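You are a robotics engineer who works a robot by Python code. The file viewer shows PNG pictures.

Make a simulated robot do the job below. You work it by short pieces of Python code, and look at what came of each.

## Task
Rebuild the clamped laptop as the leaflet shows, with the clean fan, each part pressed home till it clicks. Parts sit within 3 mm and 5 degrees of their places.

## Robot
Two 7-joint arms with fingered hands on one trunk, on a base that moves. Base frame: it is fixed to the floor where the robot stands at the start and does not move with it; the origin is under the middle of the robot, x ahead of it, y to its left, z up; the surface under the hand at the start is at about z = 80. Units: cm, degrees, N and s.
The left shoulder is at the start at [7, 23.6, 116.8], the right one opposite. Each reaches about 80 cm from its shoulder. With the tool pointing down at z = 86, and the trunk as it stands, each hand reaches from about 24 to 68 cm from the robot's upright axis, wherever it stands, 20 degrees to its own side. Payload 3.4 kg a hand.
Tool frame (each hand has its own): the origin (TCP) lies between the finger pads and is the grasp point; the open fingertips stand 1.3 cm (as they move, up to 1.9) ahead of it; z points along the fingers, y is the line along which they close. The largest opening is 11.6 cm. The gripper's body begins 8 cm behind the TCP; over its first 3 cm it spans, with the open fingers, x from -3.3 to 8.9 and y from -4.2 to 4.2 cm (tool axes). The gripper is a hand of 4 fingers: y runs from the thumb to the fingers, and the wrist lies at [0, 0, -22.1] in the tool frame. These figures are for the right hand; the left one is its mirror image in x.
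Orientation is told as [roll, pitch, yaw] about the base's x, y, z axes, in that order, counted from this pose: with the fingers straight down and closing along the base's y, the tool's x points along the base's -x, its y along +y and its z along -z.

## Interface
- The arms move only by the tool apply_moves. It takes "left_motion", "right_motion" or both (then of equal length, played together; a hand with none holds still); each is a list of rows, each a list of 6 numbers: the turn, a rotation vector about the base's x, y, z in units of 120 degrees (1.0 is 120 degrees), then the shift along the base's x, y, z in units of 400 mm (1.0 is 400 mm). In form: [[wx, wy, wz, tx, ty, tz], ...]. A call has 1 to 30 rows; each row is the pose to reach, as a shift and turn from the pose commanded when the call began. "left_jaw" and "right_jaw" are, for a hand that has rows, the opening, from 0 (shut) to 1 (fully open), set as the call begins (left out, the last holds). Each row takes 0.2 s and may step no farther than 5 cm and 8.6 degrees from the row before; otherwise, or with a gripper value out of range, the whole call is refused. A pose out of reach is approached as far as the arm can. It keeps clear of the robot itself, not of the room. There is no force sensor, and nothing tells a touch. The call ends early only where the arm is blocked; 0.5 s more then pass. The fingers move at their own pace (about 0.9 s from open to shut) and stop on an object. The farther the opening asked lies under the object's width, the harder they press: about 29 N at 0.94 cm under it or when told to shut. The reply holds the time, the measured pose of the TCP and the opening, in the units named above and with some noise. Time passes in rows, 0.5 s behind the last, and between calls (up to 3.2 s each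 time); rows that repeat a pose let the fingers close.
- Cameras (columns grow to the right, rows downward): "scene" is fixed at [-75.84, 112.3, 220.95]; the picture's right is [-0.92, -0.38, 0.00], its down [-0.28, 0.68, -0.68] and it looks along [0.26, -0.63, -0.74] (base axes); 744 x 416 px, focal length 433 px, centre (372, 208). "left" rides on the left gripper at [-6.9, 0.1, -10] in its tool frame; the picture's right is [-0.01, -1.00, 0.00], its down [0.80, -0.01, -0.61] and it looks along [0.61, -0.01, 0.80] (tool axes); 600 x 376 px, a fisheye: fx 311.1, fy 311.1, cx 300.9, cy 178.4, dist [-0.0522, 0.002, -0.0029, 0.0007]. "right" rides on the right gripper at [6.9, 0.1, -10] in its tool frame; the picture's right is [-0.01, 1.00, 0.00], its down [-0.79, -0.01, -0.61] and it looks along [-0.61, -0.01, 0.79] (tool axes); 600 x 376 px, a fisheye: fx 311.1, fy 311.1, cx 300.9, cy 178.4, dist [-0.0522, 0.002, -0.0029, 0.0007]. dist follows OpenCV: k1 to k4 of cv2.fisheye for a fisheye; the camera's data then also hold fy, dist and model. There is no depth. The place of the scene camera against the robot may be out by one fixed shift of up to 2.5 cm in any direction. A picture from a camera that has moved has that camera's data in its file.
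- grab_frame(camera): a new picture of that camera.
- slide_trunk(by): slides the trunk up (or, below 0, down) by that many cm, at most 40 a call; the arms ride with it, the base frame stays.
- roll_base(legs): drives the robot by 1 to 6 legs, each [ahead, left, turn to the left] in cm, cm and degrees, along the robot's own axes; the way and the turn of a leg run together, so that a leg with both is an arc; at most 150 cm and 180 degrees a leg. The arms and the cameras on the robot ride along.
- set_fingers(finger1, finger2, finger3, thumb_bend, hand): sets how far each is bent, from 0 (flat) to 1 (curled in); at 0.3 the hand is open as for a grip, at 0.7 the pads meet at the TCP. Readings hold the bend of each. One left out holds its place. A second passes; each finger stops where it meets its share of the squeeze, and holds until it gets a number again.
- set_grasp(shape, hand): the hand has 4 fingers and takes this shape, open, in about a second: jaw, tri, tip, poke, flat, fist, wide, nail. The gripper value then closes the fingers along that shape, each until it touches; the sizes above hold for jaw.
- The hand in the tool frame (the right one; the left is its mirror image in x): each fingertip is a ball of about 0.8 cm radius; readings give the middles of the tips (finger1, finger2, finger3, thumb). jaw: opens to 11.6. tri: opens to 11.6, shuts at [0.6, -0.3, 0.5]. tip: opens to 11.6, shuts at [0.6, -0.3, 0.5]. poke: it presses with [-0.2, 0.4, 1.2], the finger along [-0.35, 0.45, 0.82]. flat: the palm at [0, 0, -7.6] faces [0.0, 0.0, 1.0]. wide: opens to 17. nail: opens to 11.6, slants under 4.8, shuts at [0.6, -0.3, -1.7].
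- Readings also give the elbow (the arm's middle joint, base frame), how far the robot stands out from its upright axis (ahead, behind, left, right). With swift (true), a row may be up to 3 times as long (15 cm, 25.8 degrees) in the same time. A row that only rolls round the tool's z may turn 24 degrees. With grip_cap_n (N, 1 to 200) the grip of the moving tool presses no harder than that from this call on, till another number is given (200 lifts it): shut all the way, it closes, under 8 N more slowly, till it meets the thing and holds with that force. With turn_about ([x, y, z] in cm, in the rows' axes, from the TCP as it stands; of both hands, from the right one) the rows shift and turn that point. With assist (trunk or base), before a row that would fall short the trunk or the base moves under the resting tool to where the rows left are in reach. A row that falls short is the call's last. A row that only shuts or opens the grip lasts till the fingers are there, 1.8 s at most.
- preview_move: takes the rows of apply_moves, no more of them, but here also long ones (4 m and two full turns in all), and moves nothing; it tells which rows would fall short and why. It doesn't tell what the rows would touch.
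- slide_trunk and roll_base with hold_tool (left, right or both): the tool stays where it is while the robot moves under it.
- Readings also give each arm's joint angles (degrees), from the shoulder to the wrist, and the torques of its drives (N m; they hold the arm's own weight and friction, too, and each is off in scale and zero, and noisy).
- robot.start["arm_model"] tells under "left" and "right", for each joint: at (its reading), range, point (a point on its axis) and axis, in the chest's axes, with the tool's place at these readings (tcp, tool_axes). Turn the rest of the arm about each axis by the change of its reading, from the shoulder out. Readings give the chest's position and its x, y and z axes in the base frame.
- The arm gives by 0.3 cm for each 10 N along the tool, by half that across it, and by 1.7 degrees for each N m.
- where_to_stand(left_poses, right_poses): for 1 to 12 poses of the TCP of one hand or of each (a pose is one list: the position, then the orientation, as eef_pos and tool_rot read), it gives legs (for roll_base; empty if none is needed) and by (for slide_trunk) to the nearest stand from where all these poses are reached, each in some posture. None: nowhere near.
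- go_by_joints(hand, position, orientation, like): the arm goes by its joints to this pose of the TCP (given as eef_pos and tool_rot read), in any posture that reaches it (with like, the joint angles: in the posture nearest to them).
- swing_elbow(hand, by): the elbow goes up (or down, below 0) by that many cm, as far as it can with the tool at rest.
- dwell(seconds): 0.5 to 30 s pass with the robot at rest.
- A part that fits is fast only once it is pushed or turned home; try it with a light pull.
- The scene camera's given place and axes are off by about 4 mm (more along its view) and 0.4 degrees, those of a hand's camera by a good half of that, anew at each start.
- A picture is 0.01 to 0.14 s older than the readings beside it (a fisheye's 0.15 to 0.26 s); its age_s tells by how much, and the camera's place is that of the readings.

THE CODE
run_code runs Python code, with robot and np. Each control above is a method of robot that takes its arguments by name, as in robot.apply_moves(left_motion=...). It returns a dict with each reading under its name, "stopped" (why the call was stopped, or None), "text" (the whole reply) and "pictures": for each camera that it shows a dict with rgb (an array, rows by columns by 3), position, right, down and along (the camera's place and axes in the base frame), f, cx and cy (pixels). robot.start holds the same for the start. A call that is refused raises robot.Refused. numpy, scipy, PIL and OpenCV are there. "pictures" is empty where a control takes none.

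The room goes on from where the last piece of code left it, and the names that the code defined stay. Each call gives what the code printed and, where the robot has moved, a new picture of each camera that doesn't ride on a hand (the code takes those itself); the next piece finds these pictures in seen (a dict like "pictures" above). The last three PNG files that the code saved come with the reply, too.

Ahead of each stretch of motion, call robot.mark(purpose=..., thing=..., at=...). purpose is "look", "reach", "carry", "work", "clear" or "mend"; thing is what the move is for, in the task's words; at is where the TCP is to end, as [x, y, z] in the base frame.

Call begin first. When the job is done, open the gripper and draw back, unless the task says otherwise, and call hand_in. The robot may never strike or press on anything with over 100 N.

Request:
begin()

```text
The code runs in /workdir/runs/start0.
t: 0.0
left_eef_pos: [40.3, 26.9, 107.41]
left_tool_rot: [-0.1, 0.1, 0.0]
left_width: 11.55
left_shape: jaw
left_bend: [0.3, 0.3, 0.3, 0.3]
left_fingertips: [[-1.87, 6.6, 0.52], [1.84, 6.5, 0.53], [1.88, -6.59, 0.47], [-1.89, -6.65, 0.51]]
left_joint angles: [81.6, 63.5, -56.1, 116.1, 98.6, -115.2, 143.4]
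left_joint torques: [12.61, 0.89, 3.86, -0.24, 0.03, 0.08, -0.05]
left_elbow: [21.36, 46.91, 116.08]
right_eef_pos: [45.82, -12.34, 111.75]
right_tool_rot: [0.1, 0.1, -0.1]
right_width: 11.6
right_shape: jaw
right_bend: [0.3, 0.3, 0.3, 0.3]
right_fingertips: [[1.94, 6.63, 0.46], [-1.98, 6.67, 0.43], [-1.87, -6.55, 0.52], [1.97, -6.65, 0.49]]
right_joint angles: [96.5, 31.9, -67.6, 93.9, 97.9, -115.2, -25.2]
right_joint torques: [13.63, -0.36, 5.95, -0.37, -0.1, 0.0, 0.07]
right_elbow: [31.46, -35.72, 120.71]
trunk travel left (down, up): [-67.5, 26.5]
robot x, y, heading: [0.4, 0.1, 0.1]
stands out: [50.6, 26.3, 54.4, 43.1]
chest position: [0.3, 0.17, 116.82]
chest axes: [[1.0, 0.0, -0.0028], [0.0, 1.0, -0.0006], [0.0028, 0.0006, 1.0]]
at 0 s; pictures: scene
```

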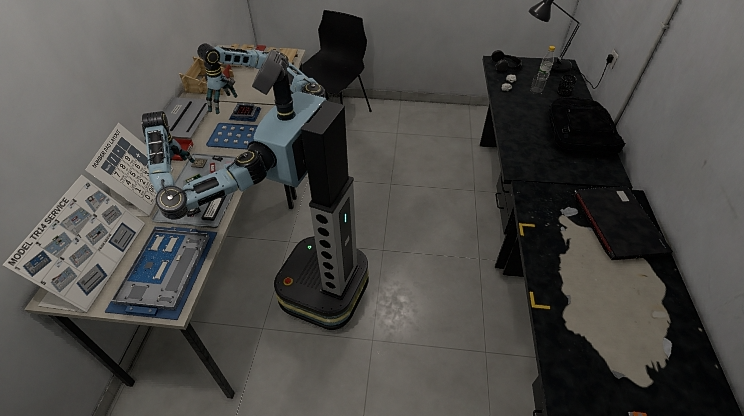

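```python
from PIL import Image
import cv2, json
print(robot.start.keys())
def save(p,name,s=1,box=None):
    im=Image.fromarray(np.asarray(p['rgb']).astype(np.uint8))
    if box: im=im.crop(box)
    if s!=1: im=im.resize((int(im.width*s),int(im.height*s)),Image.LANCZOS)
    im.save(name)
P={}
for c in ['scene','left','right']:
    r=robot.grab_frame(camera=c)
    P[c]=r['pictures'][c]
    print({k:v for k,v in P[c].items() if k!='rgb'})
save(P['scene'],'s.png',4,(0,30,330,340))
save(P['left'],'l.png',2)
save(P['right'],'r.png',2)
print(robot.start['arm_model'])
```

```text
dict_keys(['stopped', 'text', 't', 'left_eef_pos', 'left_tool_rot', 'left_width', 'left_shape', 'left_bend', 'left_fingertips', 'left_joint angles', 'left_joint torques', 'left_elbow', 'right_eef_pos', 'right_tool_rot', 'right_width', 'right_shape', 'right_bend', 'right_fingertips', 'right_joint angles', 'right_joint torques', 'right_elbow', 'trunk travel left (down, up)', 'robot x, y, heading', 'stands out', 'chest position', 'chest axes', 'pictures', 'arm_model'])
{'position': array([-75.84, 112.3 , 220.95]), 'right': array([-0.9243, -0.3817,  0.    ]), 'down': array([-0.2809,  0.6801, -0.6772]), 'along': array([ 0.2585, -0.6259, -0.7358]), 'f': 433.1, 'cx': 372.0, 'cy': 208.0, 'age_s': 0.044}
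{'position': array([ 47.15,  26.91, 117.42]), 'right': array([ 9.9e-03, -1.0e+00,  9.0e-04]), 'down': array([-0.7941, -0.0073,  0.6077]), 'along': array([-0.6076, -0.0067, -0.7942]), 'f': 311.1, 'cx': 300.9, 'cy': 178.4, 'fy': 311.1, 'dist': array([-0.0522,  0.002 , -0.0029,  0.0007]), 'model': 'fisheye', 'age_s': 0.211}
{'position': array([ 38.9 , -12.27, 121.67]), 'right': array([ 9.e-03,  1.e+00, -3.e-04]), 'down': array([ 0.7953, -0.007 ,  0.6061]), 'along': array([ 0.6061, -0.0058, -0.7954]), 'f': 311.1, 'cx': 300.9, 'cy': 178.4, 'fy': 311.1, 'dist': array([-0.0522,  0.002 , -0.0029,  0.0007]), 'model': 'fisheye', 'age_s': 0.174}
{'left': {'at': [81.61, 63.51, -56.14, 116.05, 98.57, -115.16, 143.37], 'range': [[-66.0, 170.0], [-23.0, 147.0], [-147.0, 147.0], [2.0, 144.0], [-164.0, 164.0], [-115.0, 115.0], [-172.0, 172.0]], 'point': [[6.68, 16.85, 0.04], [6.68, 23.54, 0.04], [10.3, 30.88, -0.48], [21.09, 46.96, -0.42], [28.48, 41.74, 4.13], [39.6, 26.76, 12.95], [39.62, 26.76, 7.45]], 'axis': [[0.0, -1.0, -0.0006], [0.1432, -0.0006, 0.9897], [-0.4414, -0.8951, 0.0634], [0.3746, -0.248, -0.8934], [-0.5386, 0.7261, -0.4274], [-0.802, -0.5972, -0.0038], [-0.0045, -0.0003, 1.0]], 'slides': [False, False, False, False, False, False, False], 'tcp': [39.7, 26.77, -9.19], 'tool_axes': [[-1.0, -0.0007, -0.0045], [-0.0007, 1.0, 0.0003], [0.0045, 0.0003, -1.0]]}, 'right': {'at': [96.54, 31.93, -67.59, 93.89, 97.9, -115.22, -25.16], 'range': [[-66.0, 170.0], [-23.0, 147.0], [-147.0, 147.0], [2.0, 144.0], [-164.0, 164.0], [-115.0, 115.0], [-172.0, 172.0]], 'point': [[6.68, -16.99, 0.02], [6.68, -23.68, 0.01], [13.59, -28.02, 0.82], [31.0, -35.9, 3.96], [37.21, -29.31, 8.49], [45.11, -12.42, 17.33], [45.14, -12.41, 11.83]], 'axis': [[0.0, -1.0, -0.0006], [0.1166, 0.0006, -0.9932],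 [0.8429, -0.5289, 0.0986], [-0.308, -0.3241, 0.8945], [0.3829, 0.8185, 0.4284], [0.905, -0.4254, 0.0038], [0.0045, 0.0006, -1.0]], 'slides': [False, False, False, False, False, False, False], 'tcp': [45.21, -12.4, -4.81], 'tool_axes': [[-1.0, 0.0002, -0.0045], [0.0002, 1.0, 0.0006], [0.0045, 0.0006, -1.0]]}}
at 0 s; pictures: s.png, l.png, r.png
```

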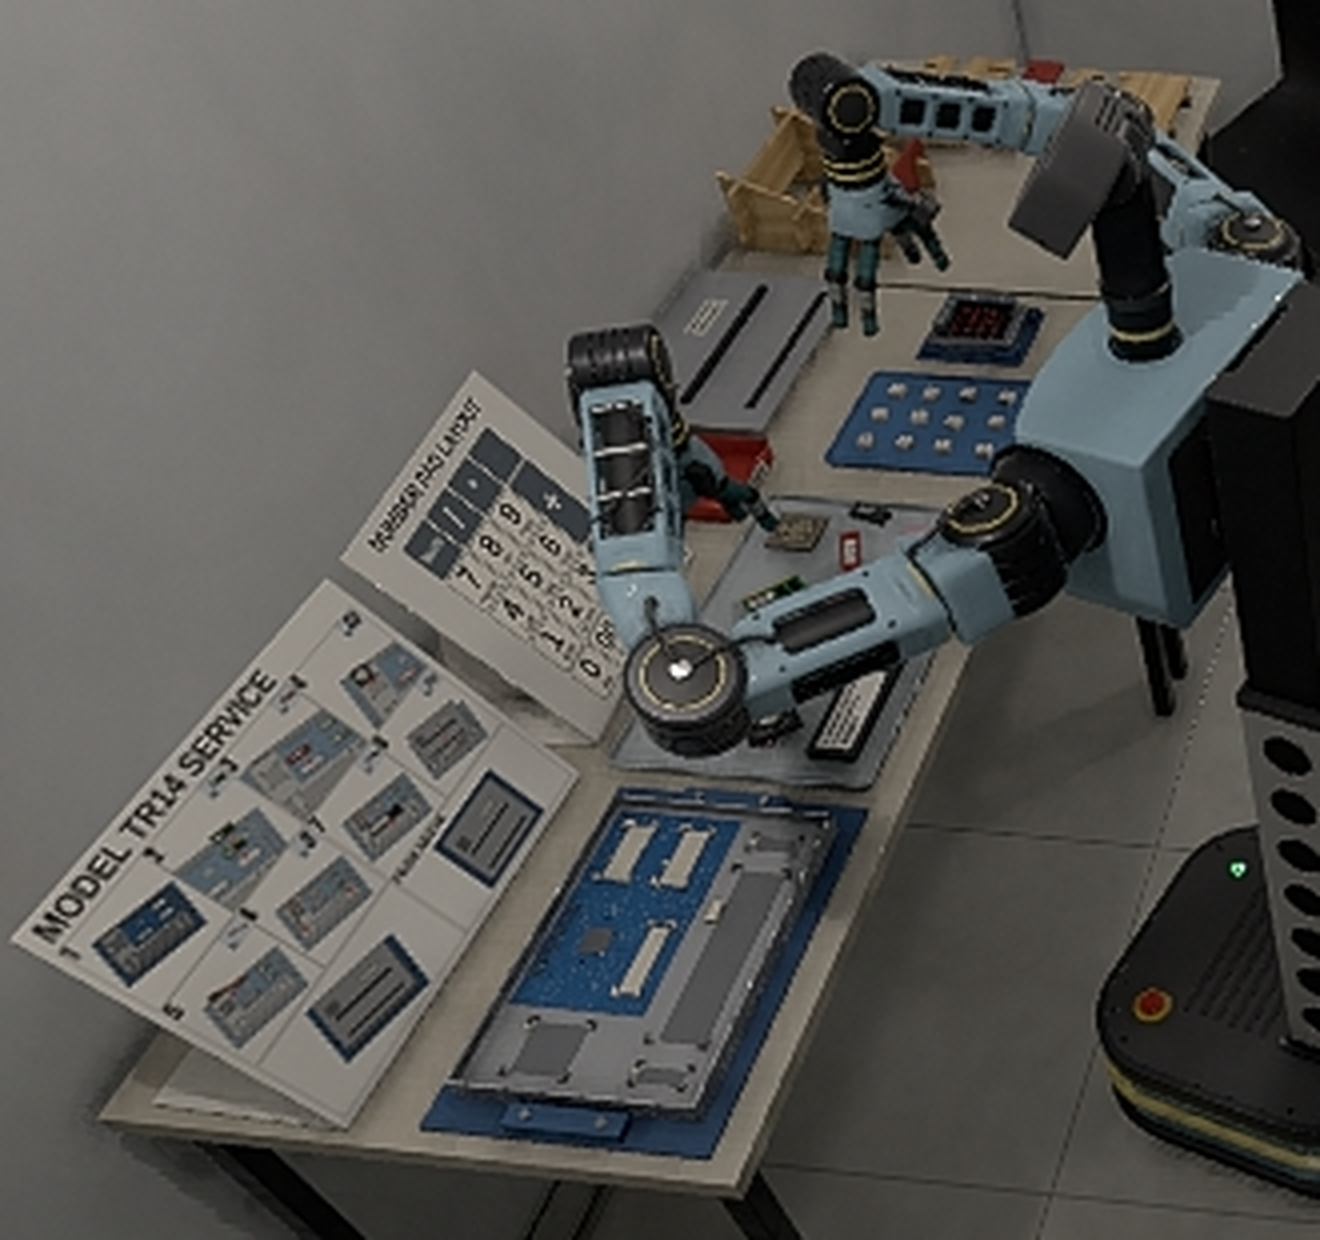

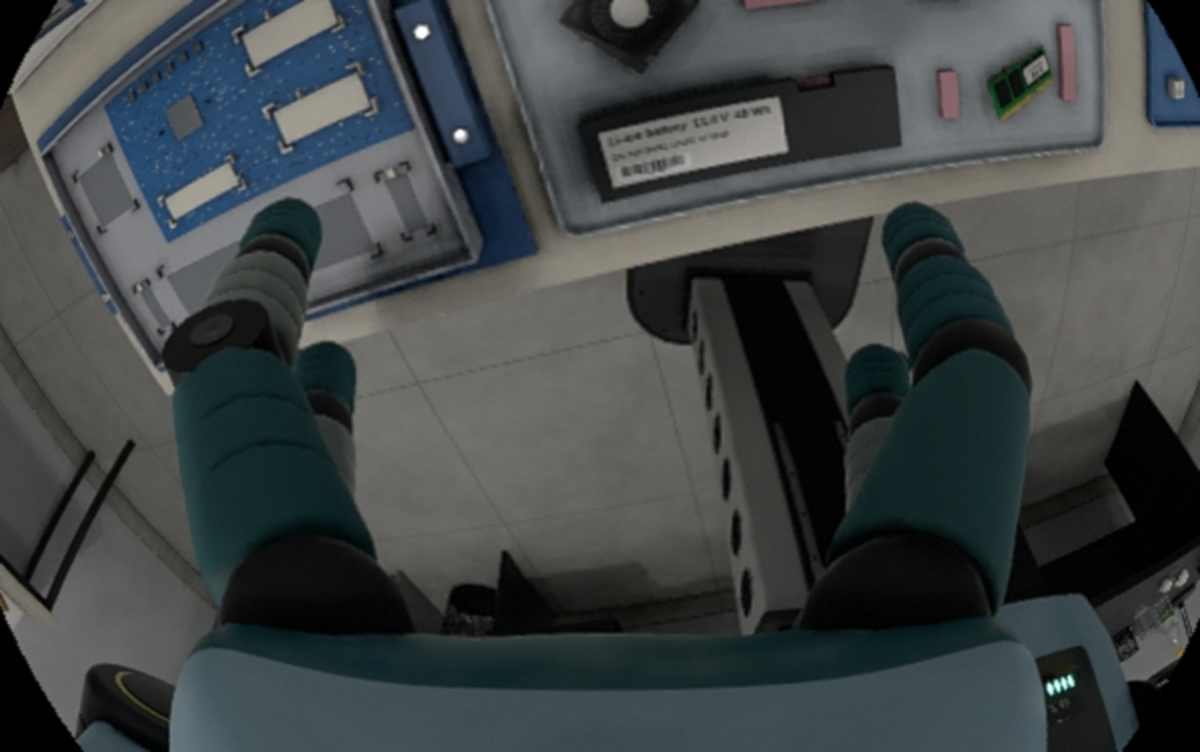

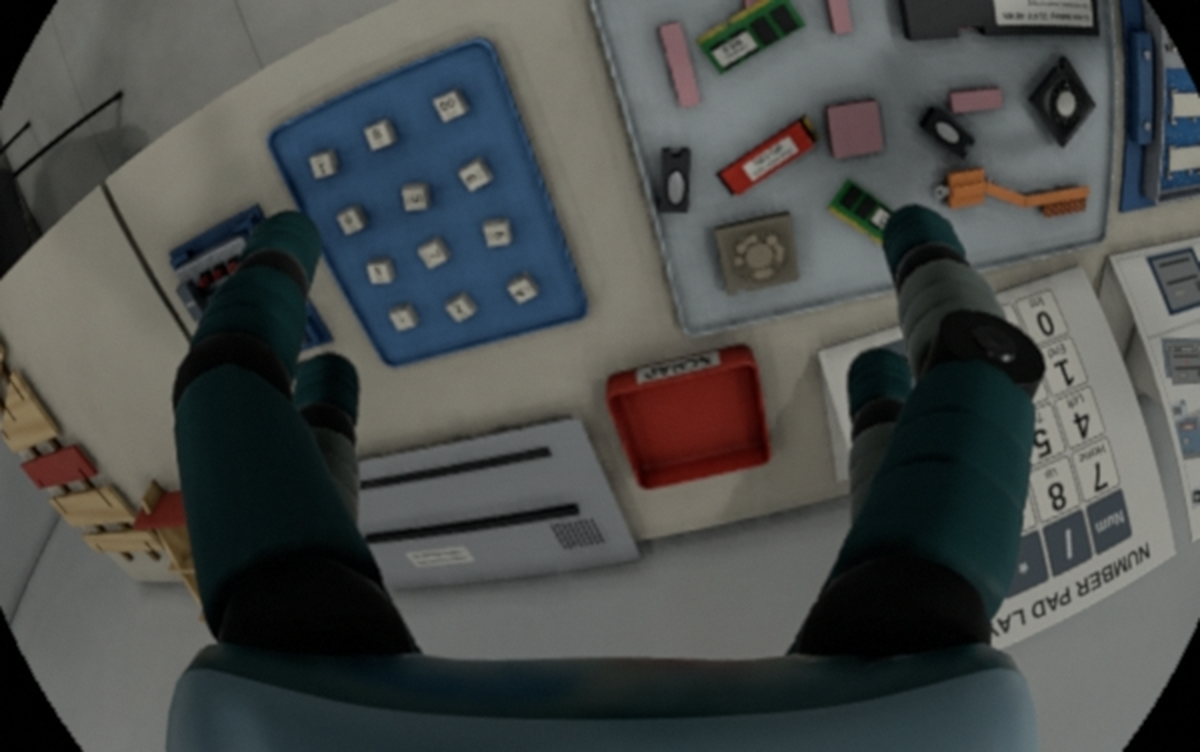

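```python
def grab(c,n=6):
    ps=[robot.grab_frame(camera=c)['pictures'][c] for _ in range(n)]
    p=dict(ps[-1])
    p['rgb']=np.mean([np.asarray(q['rgb'],float) for q in ps],0)
    for k in ['position','right','down','along']:
        p[k]=np.mean([q[k] for q in ps],0)
    return p
def proj(p,X):
    X=np.asarray(X,float); d=X-p['position']
    x=d@p['right'];y=d@p['down'];z=d@p['along']
    if p.get('model')=='fisheye':
        r=np.hypot(x,y)+1e-12; th=np.arctan2(r,z); k=p['dist']
        td=th*(1+k[0]*th**2+k[1]*th**4+k[2]*th**6+k[3]*th**8)
        return np.stack([p['cx']+p['f']*td*x/r,p['cy']+p['fy']*td*y/r],-1)
    return np.stack([p['cx']+p['f']*x/z,p['cy']+p['f']*y/z],-1)
def ray(p,uv):
    u,v=uv
    a=(u-p['cx'])/p['f'];b=(v-p['cy'])/p.get('fy',p['f'])
    if p.get('model')=='fisheye':
        td=np.hypot(a,b)+1e-12;k=p['dist'];th=td
        for _ in range(30):
            th=td/(1+k[0]*th**2+k[1]*th**4+k[2]*th**6+k[3]*th**8)
        d=np.array([np.sin(th)*a/td,np.sin(th)*b/td,np.cos(th)])
    else: d=np.array([a,b,1.])
    d=d[0]*p['right']+d[1]*p['down']+d[2]*p['along']
    return d/np.linalg.norm(d)
def onz(p,uv,z):
    d=ray(p,uv);return p['position']+d*(z-p['position'][2])/d[2]
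def tri(obs):
    A=np.zeros((3,3));b=np.zeros(3)
    for p,uv in obs:
        d=ray(p,uv);M=np.eye(3)-np.outer(d,d);A+=M;b+=M@p['position']
    X=np.linalg.solve(A,b)
    return X,[np.round(proj(p,X)-np.array(uv),1) for p,uv in obs]
from PIL import ImageDraw
def warp(p,G):
    uv=proj(p,G).astype(np.float32)
    return cv2.remap(np.asarray(p['rgb'],np.float32),uv[...,0],uv[...,1],cv2.INTER_CUBIC)
def ortho(p,z,xr,yr,s=20,name=None,gain=1.4,grid=5):
    # picture up = +x, left = +y
    xs=xr[1]-(np.arange(int((xr[1]-xr[0])*s))+.5)/s
    ys=yr[1]-(np.arange(int((yr[1]-yr[0])*s))+.5)/s
    X,Y=np.meshgrid(xs,ys,indexing='ij')
    im=np.clip(warp(p,np.stack([X,Y,np.full_like(X,z)],-1))*gain,0,255).astype(np.uint8)
    I=Image.fromarray(im);D=ImageDraw.Draw(I)
    if grid:
        for x in np.arange(np.ceil(xr[0]/grid)*grid,xr[1],grid):
            v=(xr[1]-x)*s;D.line([(0,v),(8,v)],fill=(255,255,0));D.text((10,v-5),'%g'%x,fill=(255,255,0))
            for y in np.arange(np.ceil(yr[0]/grid)*grid,yr[1],grid):
                u=(yr[1]-y)*s;D.line([(u-2,v),(u+2,v)],fill=(255,255,0));D.line([(u,v-2),(u,v+2)],fill=(255,255,0))
        for y in np.arange(np.ceil(yr[0]/grid)*grid,yr[1],grid):
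            u=(yr[1]-y)*s;D.line([(u,0),(u,8)],fill=(255,255,0));D.text((u-5,10),'%g'%y,fill=(255,255,0))
    if name:I.save(name)
    return I
S0=grab('scene',20);L0=grab('left',10);R0=grab('right',10)
ortho(S0,80,(15,85),(-65,75),9,'s.png')
ortho(L0,80,(15,65),(-15,75),14,'l.png')
ortho(R0,80,(20,80),(-55,45),13,'r.png')
```

```text
at 0 s; pictures: s.png, l.png, r.png
```

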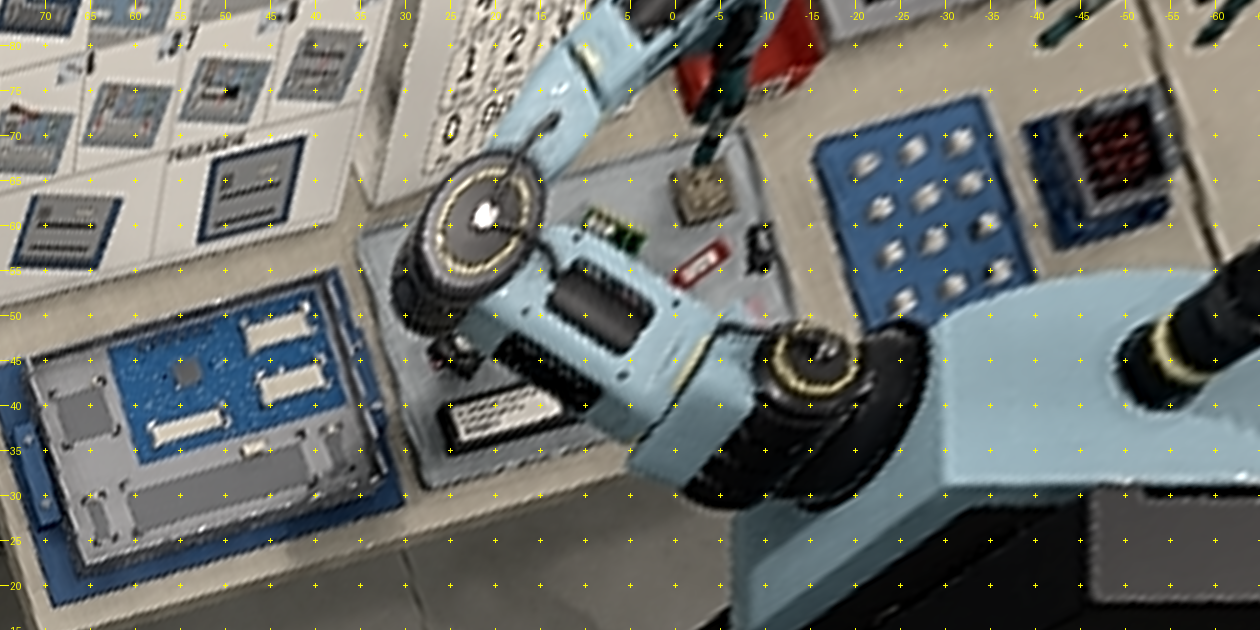

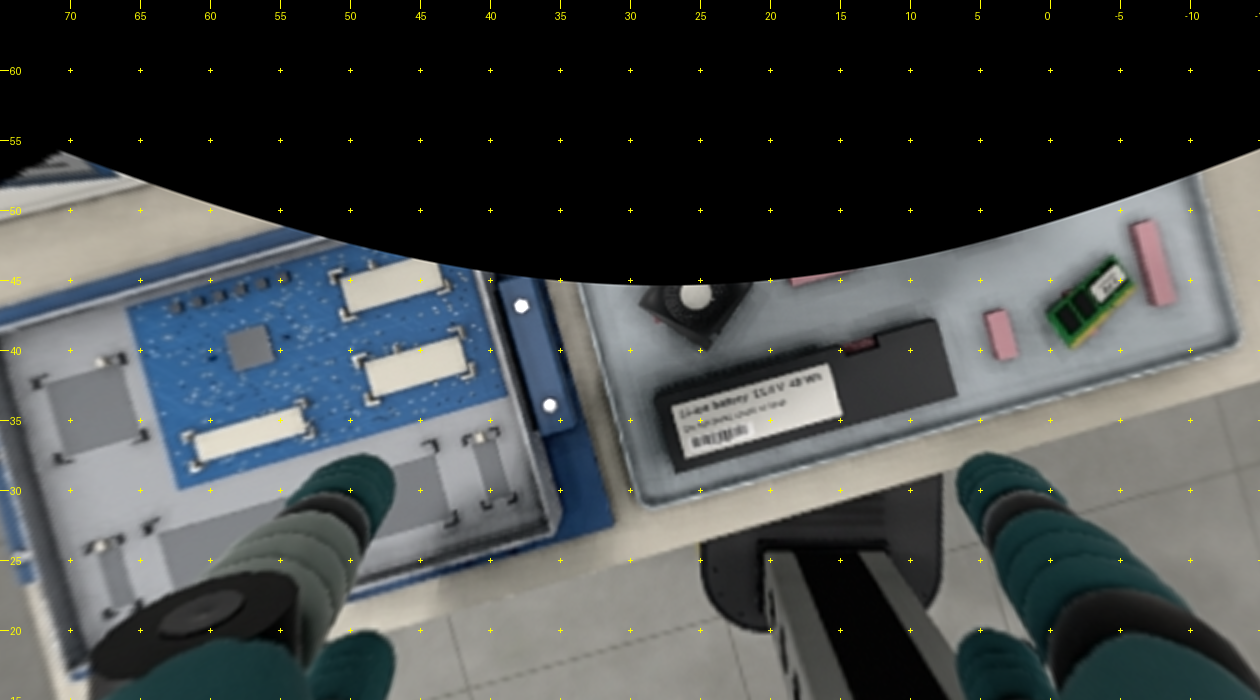

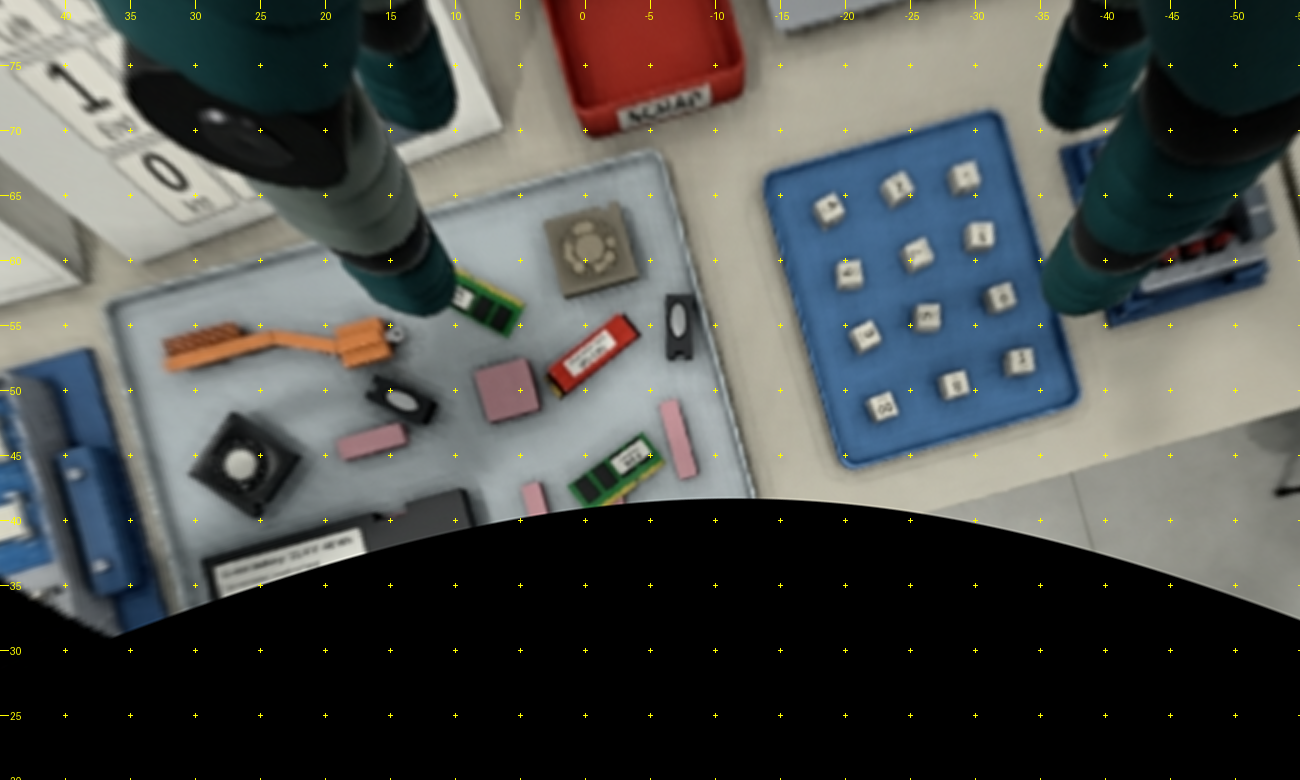

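```python
src=np.float32([[2.5,264.5],[82.5,174.5],[145,223.75],[86.25,312.5]])-0.5
W,H=1400,1000
M=cv2.getPerspectiveTransform(src,np.float32([[0,0],[W,0],[W,H],[0,H]]))
im=cv2.warpPerspective(S0['rgb'].astype(np.float32),M,(W,H),flags=cv2.INTER_LANCZOS4)
Image.fromarray(np.clip(im*1.7,0,255).astype(np.uint8)).save('s.png')
bl=onz(S0,src[3],80);br=onz(S0,src[2],80);print(bl,br,np.linalg.norm(bl-br))
e=(br-bl)/np.linalg.norm(br-bl)
for uv,b in((src[0],bl),(src[1],br)):
    d=ray(S0,uv);t=((b-S0['position'])@e)/(d@e);print(S0['position']+t*d)
save(dict(rgb=np.clip(R0['rgb']*1.4,0,255)),'r.png',5,(290,0,570,170))
save(dict(rgb=np.clip(L0['rgb']*1.4,0,255)),'l.png',5,(0,0,280,200))
```

```text
[49.97544098 79.30502564 80.        ] [60.37539832 37.81164924 80.        ] 42.77685586596229
[ 64.42892484  82.92766686 106.80643916]
[ 74.67635636  41.39606117 106.71630186]
at 0 s; pictures: s.png, r.png, l.png
```

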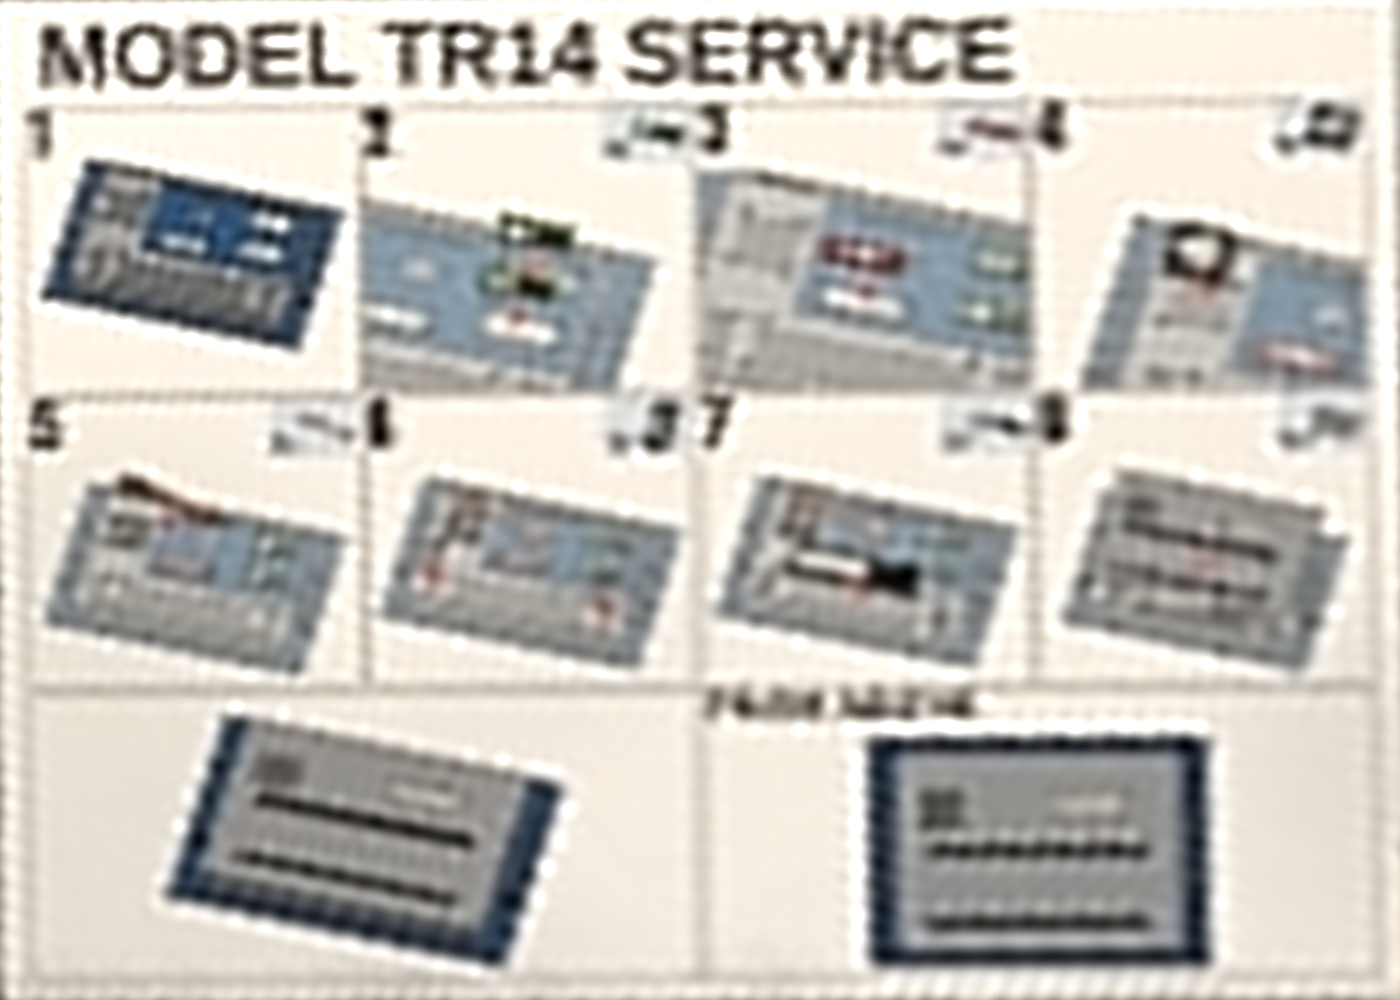

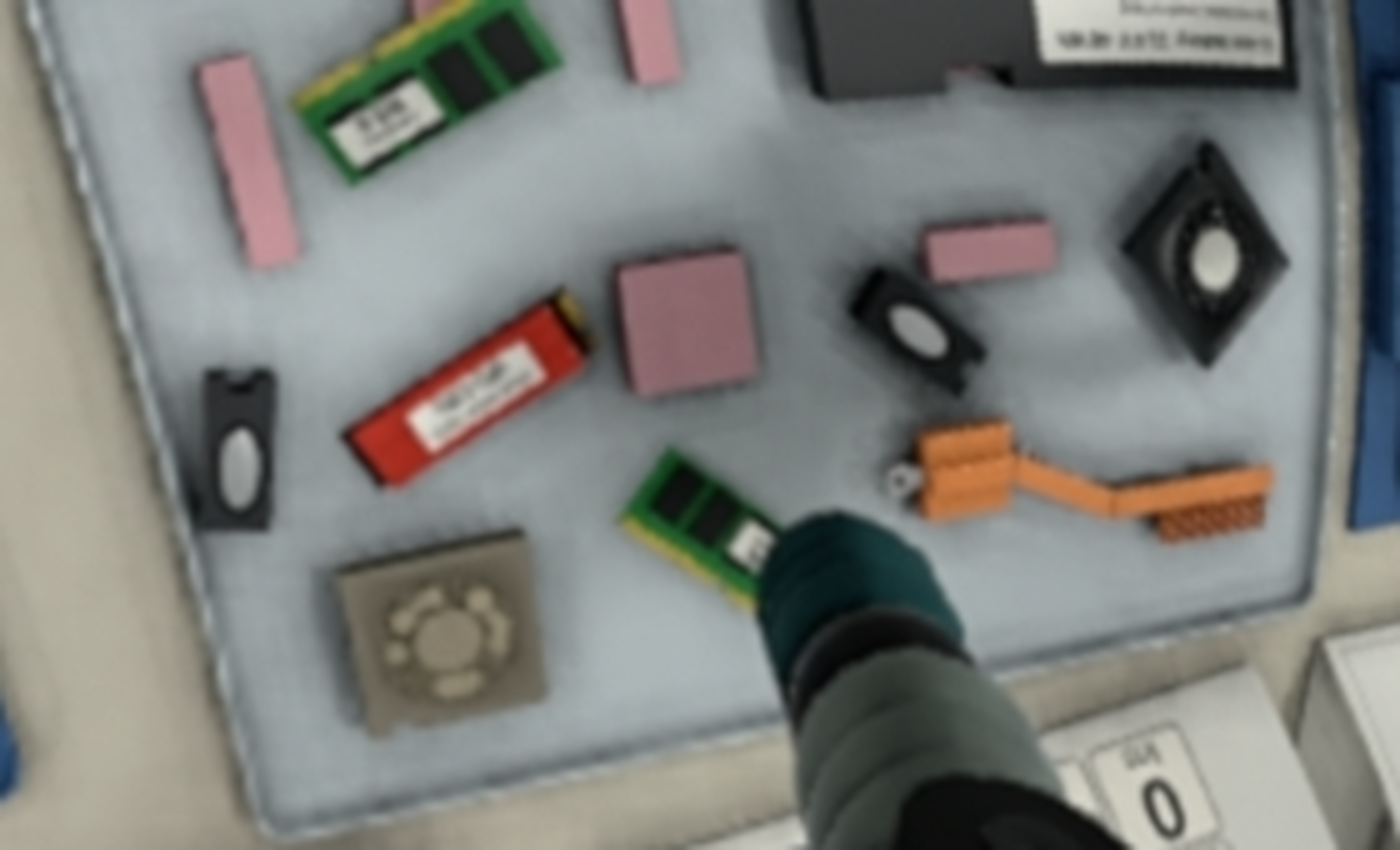

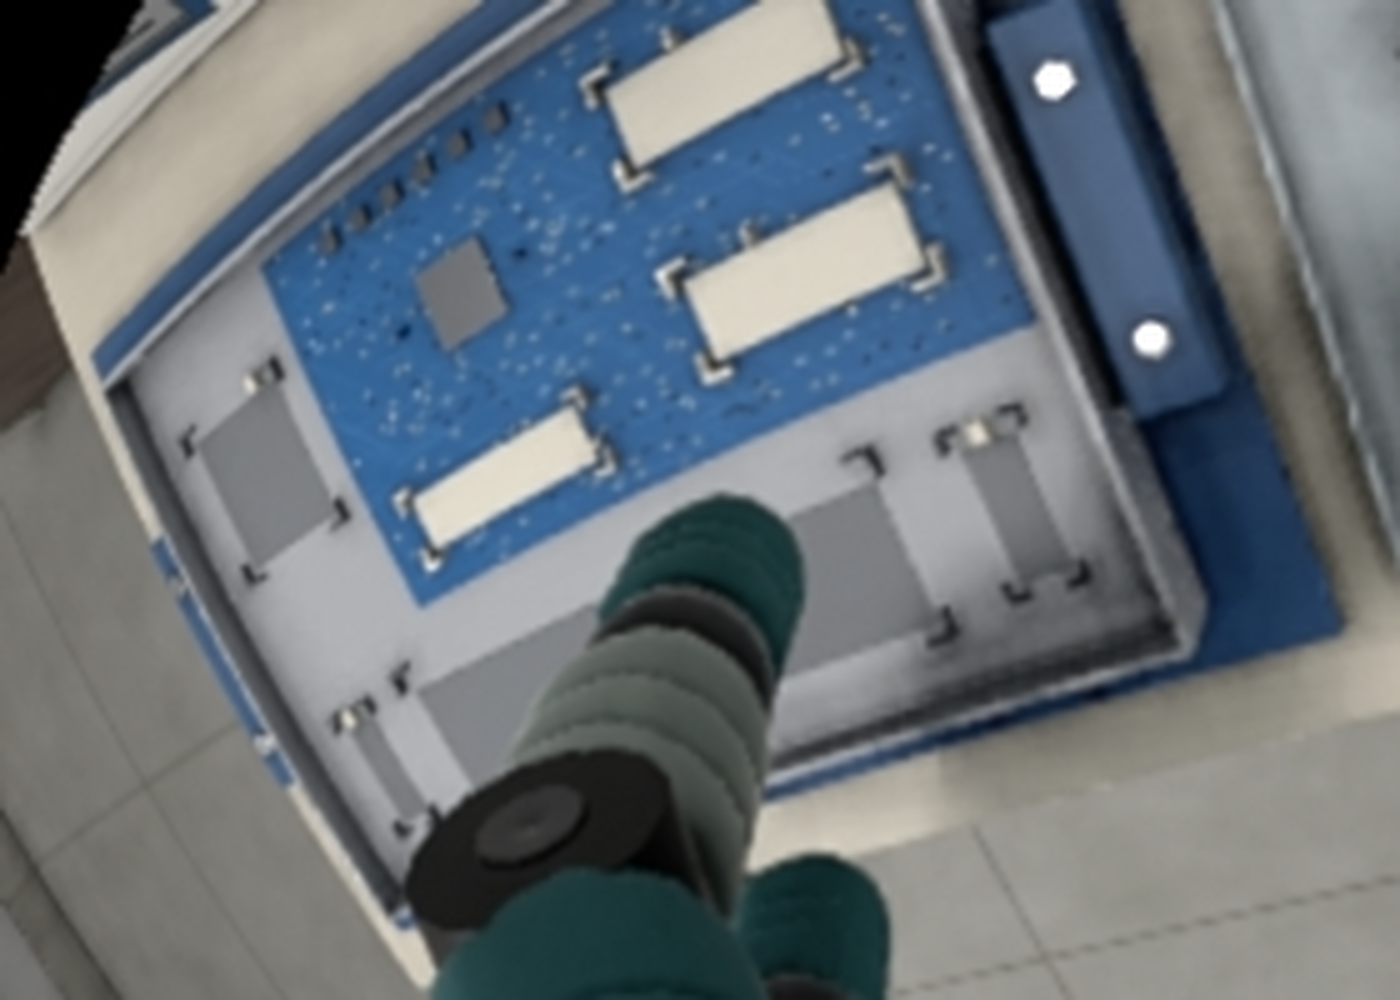

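```python
from scipy.spatial.transform import Rotation as Rot, Slerp
R00=np.diag([-1.,1,-1])
def Rrpy(rpy): return Rot.from_euler('xyz',rpy,degrees=True).as_matrix()@R00
def rpyR(R): return Rot.from_matrix(R@R00).as_euler('xyz',degrees=True)
TH=14.0
RT=Rot.from_euler('z',TH,degrees=True).as_matrix()   # bench frame -> base frame
def toT(p):
    q=dict(p)
    for k in ['position','right','down','along']: q[k]=RT.T@np.asarray(p[k])
    return q
def show(r,h='left'):
    print('t',r['t'],'stopped',r['stopped'],'| posT',np.round(RT.T@np.array(r[h+'_eef_pos']),2),'rpyT',np.round(rpyR(RT.T@Rrpy(r[h+'_tool_rot'])),1),'w',r[h+'_width'])
    print('  q',r[h+'_joint angles'],'tq',r[h+'_joint torques'],'tips',r[h+'_fingertips'])
r=robot.grab_frame(camera='left');print(r.keys());print(r['text'])
robot.mark(purpose='reach',thing='laptop parts on the tray',at=[43.6,34.5,107.4])
r=robot.roll_base(legs=[[10.4,-2.8,14]])
print(r['text'])
```

```text
dict_keys(['stopped', 'text', 'taken', 'pictures'])
taken
t: 2.0
left_eef_pos: [43.09, 34.34, 107.38]
left_tool_rot: [-0.1, 0.0, 14.3]
left_width: 11.55
left_shape: jaw
left_bend: [0.3, 0.3, 0.3, 0.3]
left_fingertips: [[-1.87, 6.6, 0.52], [1.84, 6.5, 0.53], [1.88, -6.59, 0.47], [-1.89, -6.65, 0.51]]
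left_joint angles: [81.6, 63.6, -56.1, 116.1, 98.7, -115.2, 143.4]
left_joint torques: [12.15, 0.52, 3.47, -0.56, -0.05, 0.07, -0.14]
left_elbow: [19.93, 49.11, 116.31]
right_eef_pos: [58.09, -2.23, 111.88]
right_tool_rot: [-0.1, 0.0, 14.3]
right_width: 11.6
right_shape: jaw
right_bend: [0.3, 0.3, 0.3, 0.3]
right_fingertips: [[1.94, 6.63, 0.46], [-1.98, 6.67, 0.43], [-1.87, -6.55, 0.52], [1.97, -6.65, 0.49]]
right_joint angles: [96.5, 31.9, -67.6, 93.9, 97.9, -115.3, -25.2]
right_joint torques: [13.56, -0.6, 5.79, -0.64, -0.19, 0.07, 0.04]
right_elbow: [49.71, -28.54, 121.03]
trunk travel left (down, up): [-67.5, 26.5]
robot x, y, heading: [10.66, -1.71, 14.2]
stands out: [50.5, 26.3, 54.4, 43.1]
chest position: [10.82, -1.28, 116.85]
chest axes: [[0.9691, 0.2466, -0.0021], [-0.2466, 0.9691, -0.0006], [0.0019, 0.0011, 1.0]]
at 2 s; pictures: scene
```

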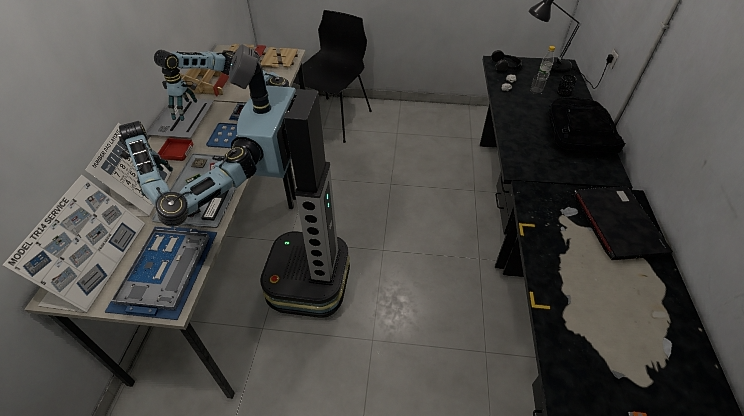

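```python
last=r
V={}
def g(c,name=None,n=8):
    p=toT(grab(c,n))
    if name: V[name]=p
    return p
V['L0']=toT(L0);V['R0']=toT(R0);V['S0']=toT(S0)
g('left','L1');g('right','R1');g('scene','S1',16)
ortho(V['L1'],80,(30,65),(-25,70),14,'l.png')
ortho(V['R1'],80,(45,95),(-70,25),14,'r.png')
ortho(V['S1'],80,(25,95),(-75,75),9,'s.png')
def meas(r,h): return RT.T@np.array(r[h+'_eef_pos']),RT.T@Rrpy(r[h+'_tool_rot'])
CMD={h:meas(last,h) for h in ('left','right')}
def Rz(a): return Rot.from_euler('z',a,degrees=True).as_matrix()
def Ry(a): return Rot.from_euler('y',a,degrees=True).as_matrix()
def Rx(a): return Rot.from_euler('x',a,degrees=True).as_matrix()
def Rd(psi): return Rz(psi)@R00
def W(p): return [round(float(x),1) for x in RT@np.asarray(p,float)]
print(CMD)
```

```text
{'left': (array([ 50.11764074,  22.89554076, 107.38      ]), array([[-9.99986292e-01, -5.23595586e-03,  9.13847620e-06],
       [-5.23596383e-03,  9.99984769e-01, -1.74530444e-03],
       [ 2.71050543e-20, -1.74532837e-03, -9.99998477e-01]])), 'right': (array([ 55.82499291, -16.21700238, 111.88      ]), array([[-9.99986292e-01, -5.23595586e-03,  9.13847620e-06],
       [-5.23596383e-03,  9.99984769e-01, -1.74530444e-03],
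       [ 2.71050543e-20, -1.74532837e-03, -9.99998477e-01]]))}
at 2 s; pictures: l.png, r.png, s.png
```

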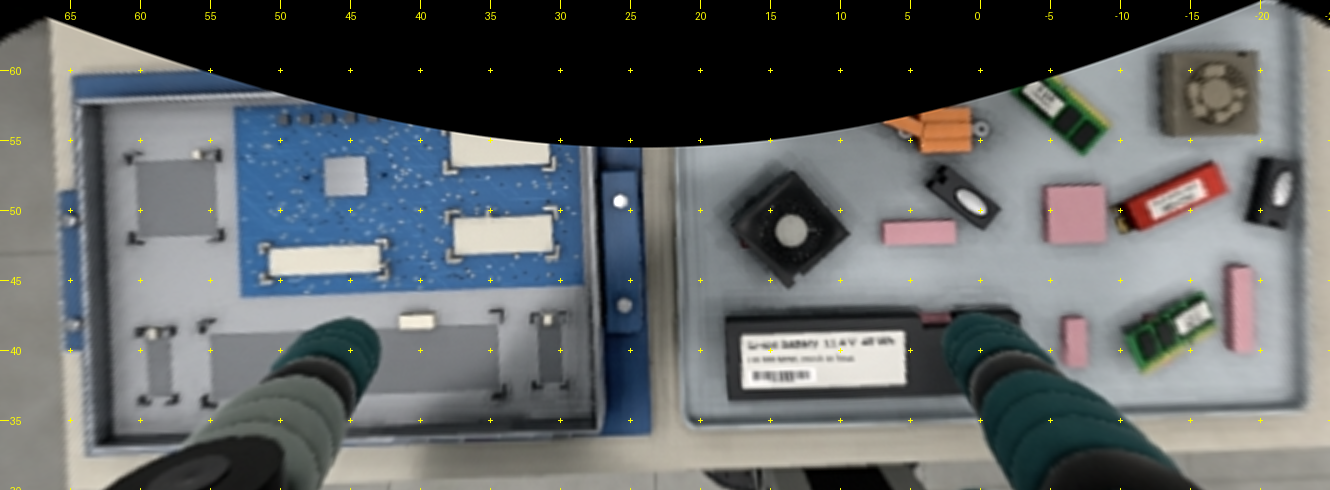

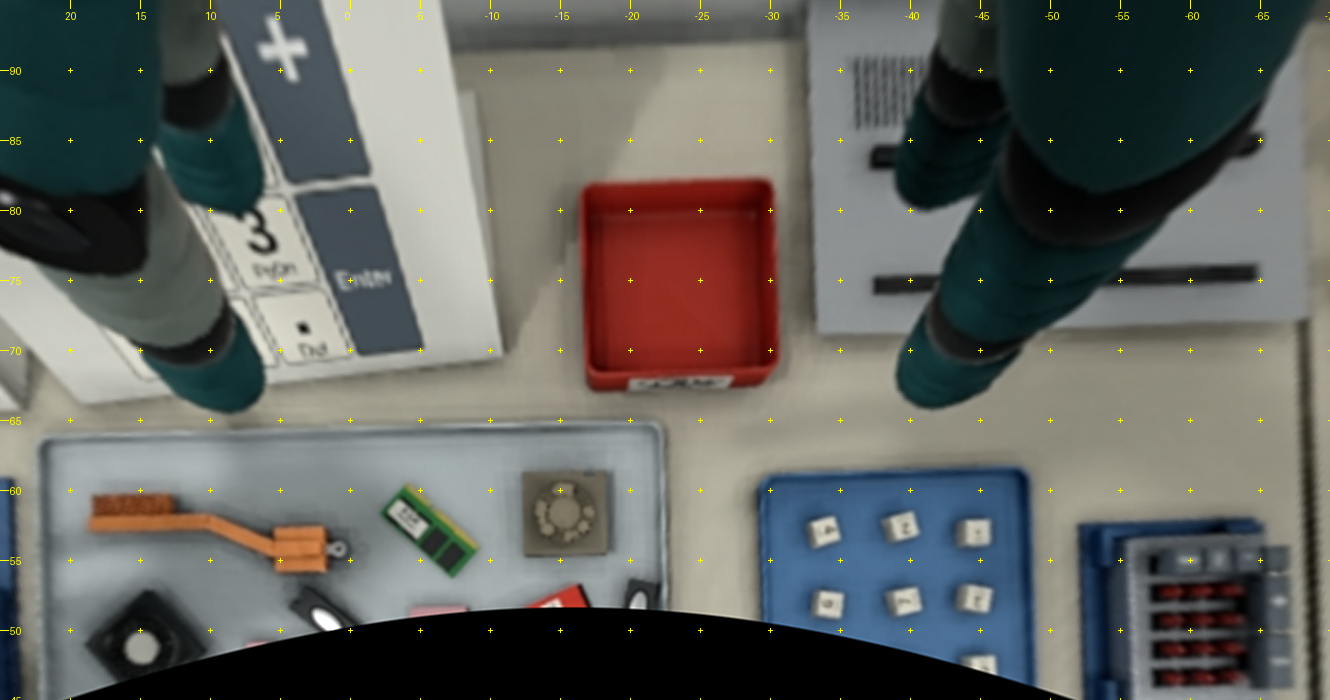

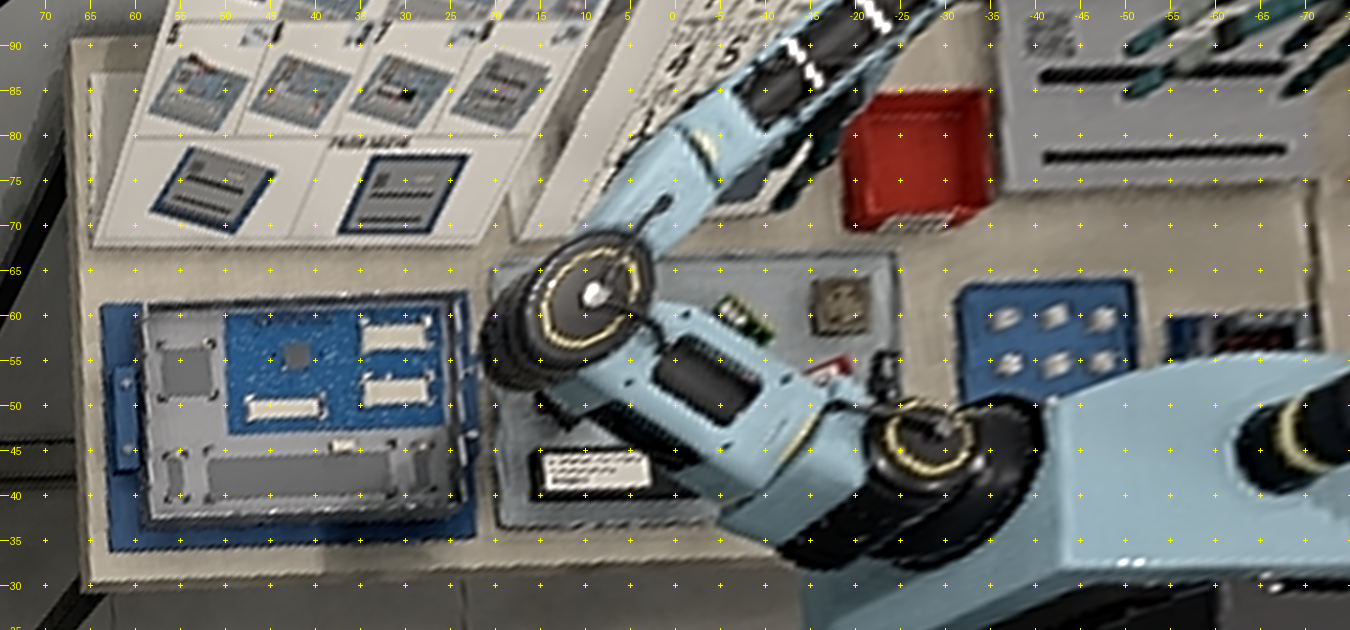

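```python
def ang(Ra,Rb): return np.degrees(np.linalg.norm(Rot.from_matrix(Rb@Ra.T).as_rotvec()))
def plan(h,wps,v=4.2,w=7.8,rnd=0.9,n=None):
    """wps: (p,R[,v]) in bench frame -> list of poses, one per row, corners rounded, eased."""
    p0,R0=CMD[h];PP=[np.array(p0,float)];RR=[R0]
    K=20
    for wp in wps:
        p1=np.array(wp[0],float);R1=wp[1];vv=wp[2] if len(wp)>2 else v
        T=max(np.linalg.norm(p1-p0)/vv,ang(R0,R1)/w,1e-3);m=max(1,int(np.ceil(T*K)))
        rv=Rot.from_matrix(R1@R0.T).as_rotvec()
        for i in range(1,m+1):
            PP.append(p0+(p1-p0)*i/m);RR.append(Rot.from_rotvec(rv*i/m).as_matrix()@R0)
        p0,R0=p1,R1
    PP=np.array(PP);Q=Rot.from_matrix(np.array(RR)).as_quat()
    for i in range(1,len(Q)):
        if Q[i]@Q[i-1]<0:Q[i]*=-1
    A=np.hstack([PP,Q]);k=int(rnd*K)
    if k>0:
        A=np.vstack([np.repeat(A[:1],2*k,0),A,np.repeat(A[-1:],2*k,0)])
        ker=np.ones(2*k+1)/(2*k+1)
        A=np.stack([np.convolve(A[:,j],ker,'valid') for j in range(7)],1)
    N=max(1,int(np.ceil((len(A)-1)/K)))
    if n: N=max(N,n)
    idx=np.linspace(0,len(A)-1,N+1)[1:]
    B=np.stack([np.interp(idx,np.arange(len(A)),A[:,j]) for j in range(7)],1)
    return [(b[:3],Rot.from_quat(b[3:]).as_matrix()) for b in B]
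def rows(h,poses):
    p0,R0=CMD[h];out=[]
    for p,R in poses:
        rv=RT@Rot.from_matrix(R@R0.T).as_rotvec()
        out.append([float(x) for x in np.r_[np.degrees(rv)/120,RT@(np.asarray(p)-p0)/40]])
    return out
LOG=[]
def play(left=None,right=None,ljaw=None,rjaw=None,quiet=False,**kw):
    global last
    n=max(len(left or []),len(right or []))
    seq={'left':left,'right':right}
    for h in seq:
        if seq[h]: seq[h]=list(seq[h])+[seq[h][-1]]*(n-len(seq[h]))
    for i in range(0,n,30):
        a=dict(kw)
        for h,j in (('left',ljaw),('right',rjaw)):
            if seq[h]:
                a[h+'_motion']=rows(h,seq[h][i:i+30])
                if j is not None and i==0:a[h+'_jaw']=float(j)
        r=robot.apply_moves(**a);last=r;LOG.append({k:v for k,v in r.items() if k!='pictures'})
        for h in seq:
            if seq[h]:
                CMD[h]=meas(r,h) if r['stopped'] else (np.array(seq[h][i:i+30][-1][0],float),seq[h][i:i+30][-1][1])
        if r['stopped']: print(r['text']);break
    if not quiet:
        for h in seq:
            if seq[h]:
                show(r,h);p,R=meas(r,h);print('  err',np.round(p-CMD[h][0],2),np.round(np.degrees(Rot.from_matrix(R@CMD[h][1].T).as_rotvec()),1))
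    return r
def prev(h,poses):
    r=robot.preview_move(**{h+'_motion':rows(h,poses)});print(r['text'])
Rleaf=Ry(-39)@Rd(-180)
pl=plan('left',[((47,34,99),Rd(-90))])
pl2=plan('left',[((47,34,99),Rd(-90)),((67,45,103.2),Rleaf)])
print(len(pl),len(pl2))
prev('left',pl2[:30] if len(pl2)<=30 else pl2[1::2])
pr=plan('right',[((50,-46,106),Rd(0))])
prev('right',pr)
for i in range(4):
    p=robot.grab_frame(camera='left')['pictures']['left'];print(p['position'],p['along'])
```

```text
14 26
left hand would fall short: row 26 (row 26: joint 6, 7 at its end (1 is at the shoulder); short by 0.1 cm and 63.0 degrees; another posture of the arm reaches the last pose; with assist the robot looks for a place from which the rows are in reach)
left fingertips at the last pose, as now bent (base frame): [[54.5, 53.2, 101.7], [57.4, 53.9, 104.1], [54.2, 66.7, 104.1], [51.3, 66.0, 101.7]]
every row is in reach
right fingertips at the last pose, as now bent (base frame): [[56.2, -26.6, 105.4], [59.9, -25.7, 105.4], [63.1, -38.5, 105.4], [59.4, -39.4, 105.4]]
[ 49.77  36.16 117.49] [-0.5874 -0.1577 -0.7938]
[ 49.77  36.16 117.49] [-0.5874 -0.1577 -0.7938]
[ 49.77  36.16 117.49] [-0.5874 -0.1577 -0.7938]
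[ 49.77  36.16 117.49] [-0.5874 -0.1577 -0.7938]
at 2 s; pictures: scene
```

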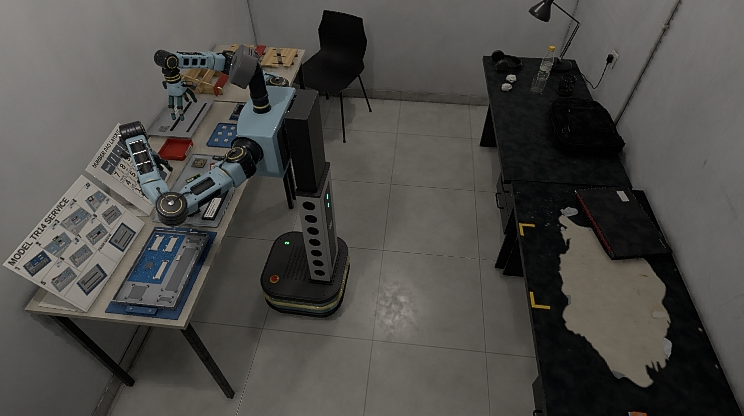

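```python
def rows(h,poses):
    p0,R0=CMD[h];out=[];pv=np.zeros(3)
    for p,R in poses:
        rv=RT@Rot.from_matrix(R@R0.T).as_rotvec();a=np.linalg.norm(rv)
        if a>1e-6:
            alt=rv/a*(a-2*np.pi)
            if np.linalg.norm(alt-pv)<np.linalg.norm(rv-pv): rv=alt
        pv=rv
        out.append([float(x) for x in np.r_[np.degrees(rv)/120,RT@(np.asarray(p)-p0)/40]])
    return out
prev('left',pl2)
AM=robot.start['arm_model']
def fk(h,q,r=None):
    r=r or last;m=AM[h];R=np.eye(3);t=np.zeros(3);pts=[]
    for i in range(7):
        a=np.array(m['axis'][i]);a=a/np.linalg.norm(a);c=np.array(m['point'][i])
        pts.append(R@c+t)
        Ri=Rot.from_rotvec(a*np.radians(q[i]-m['at'][i])).as_matrix()
        t=t+R@(c-Ri@c);R=R@Ri
    C=RT.T@np.array(r['chest axes']).T;c0=RT.T@np.array(r['chest position'])
    return C@(R@np.array(m['tcp'])+t)+c0, C@R@np.array(m['tool_axes']).T,[C@x+c0 for x in pts]
print(fk('left',last['left_joint angles'])[:2])
from scipy.optimize import least_squares
def ik(h,p,R,q0,r=None):
    rg=np.array(AM[h]['range']);q0=np.clip(q0,rg[:,0]+.01,rg[:,1]-.01)
    def f(q):
        a,B,_=fk(h,q,r);return np.r_[a-p,30*Rot.from_matrix(B@R.T).as_rotvec(),0.002*(q-q0)]
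    s=least_squares(f,q0,bounds=(rg[:,0],rg[:,1]));return s.x,np.linalg.norm(s.fun[:6])
def track(h,poses,q=None):
    q=np.array(last[h+'_joint angles']) if q is None else q;worst=0
    for p,R in poses:
        q,e=ik(h,p,R,q);worst=max(worst,e)
    return np.round(q,1),round(worst,2)
print(track('left',pl),track('left',pl2))
```

```text
every row is in reach
left fingertips at the last pose, as now bent (base frame): [[54.5, 53.2, 101.7], [57.4, 53.9, 104.1], [54.2, 66.7, 104.1], [51.3, 66.0, 101.7]]
(array([ 49.67851321,  23.12108762, 107.57253008]), array([[-9.99977851e-01, -5.90367349e-03,  9.94518683e-04],
       [-5.90705817e-03,  9.99965970e-01, -7.11022201e-04],
       [-1.00272785e-03, -7.16262888e-04, -1.00001179e+00]]))
(array([ 68. ,  89.4, -59.9, 120.5,  94. , -97.2,  31. ]), np.float64(0.0)) (array([ 67.9,  82. , -59.3,  91.6,  81.2, -60.3, -80.6]), np.float64(0.0))
at 2 s; pictures: scene
```

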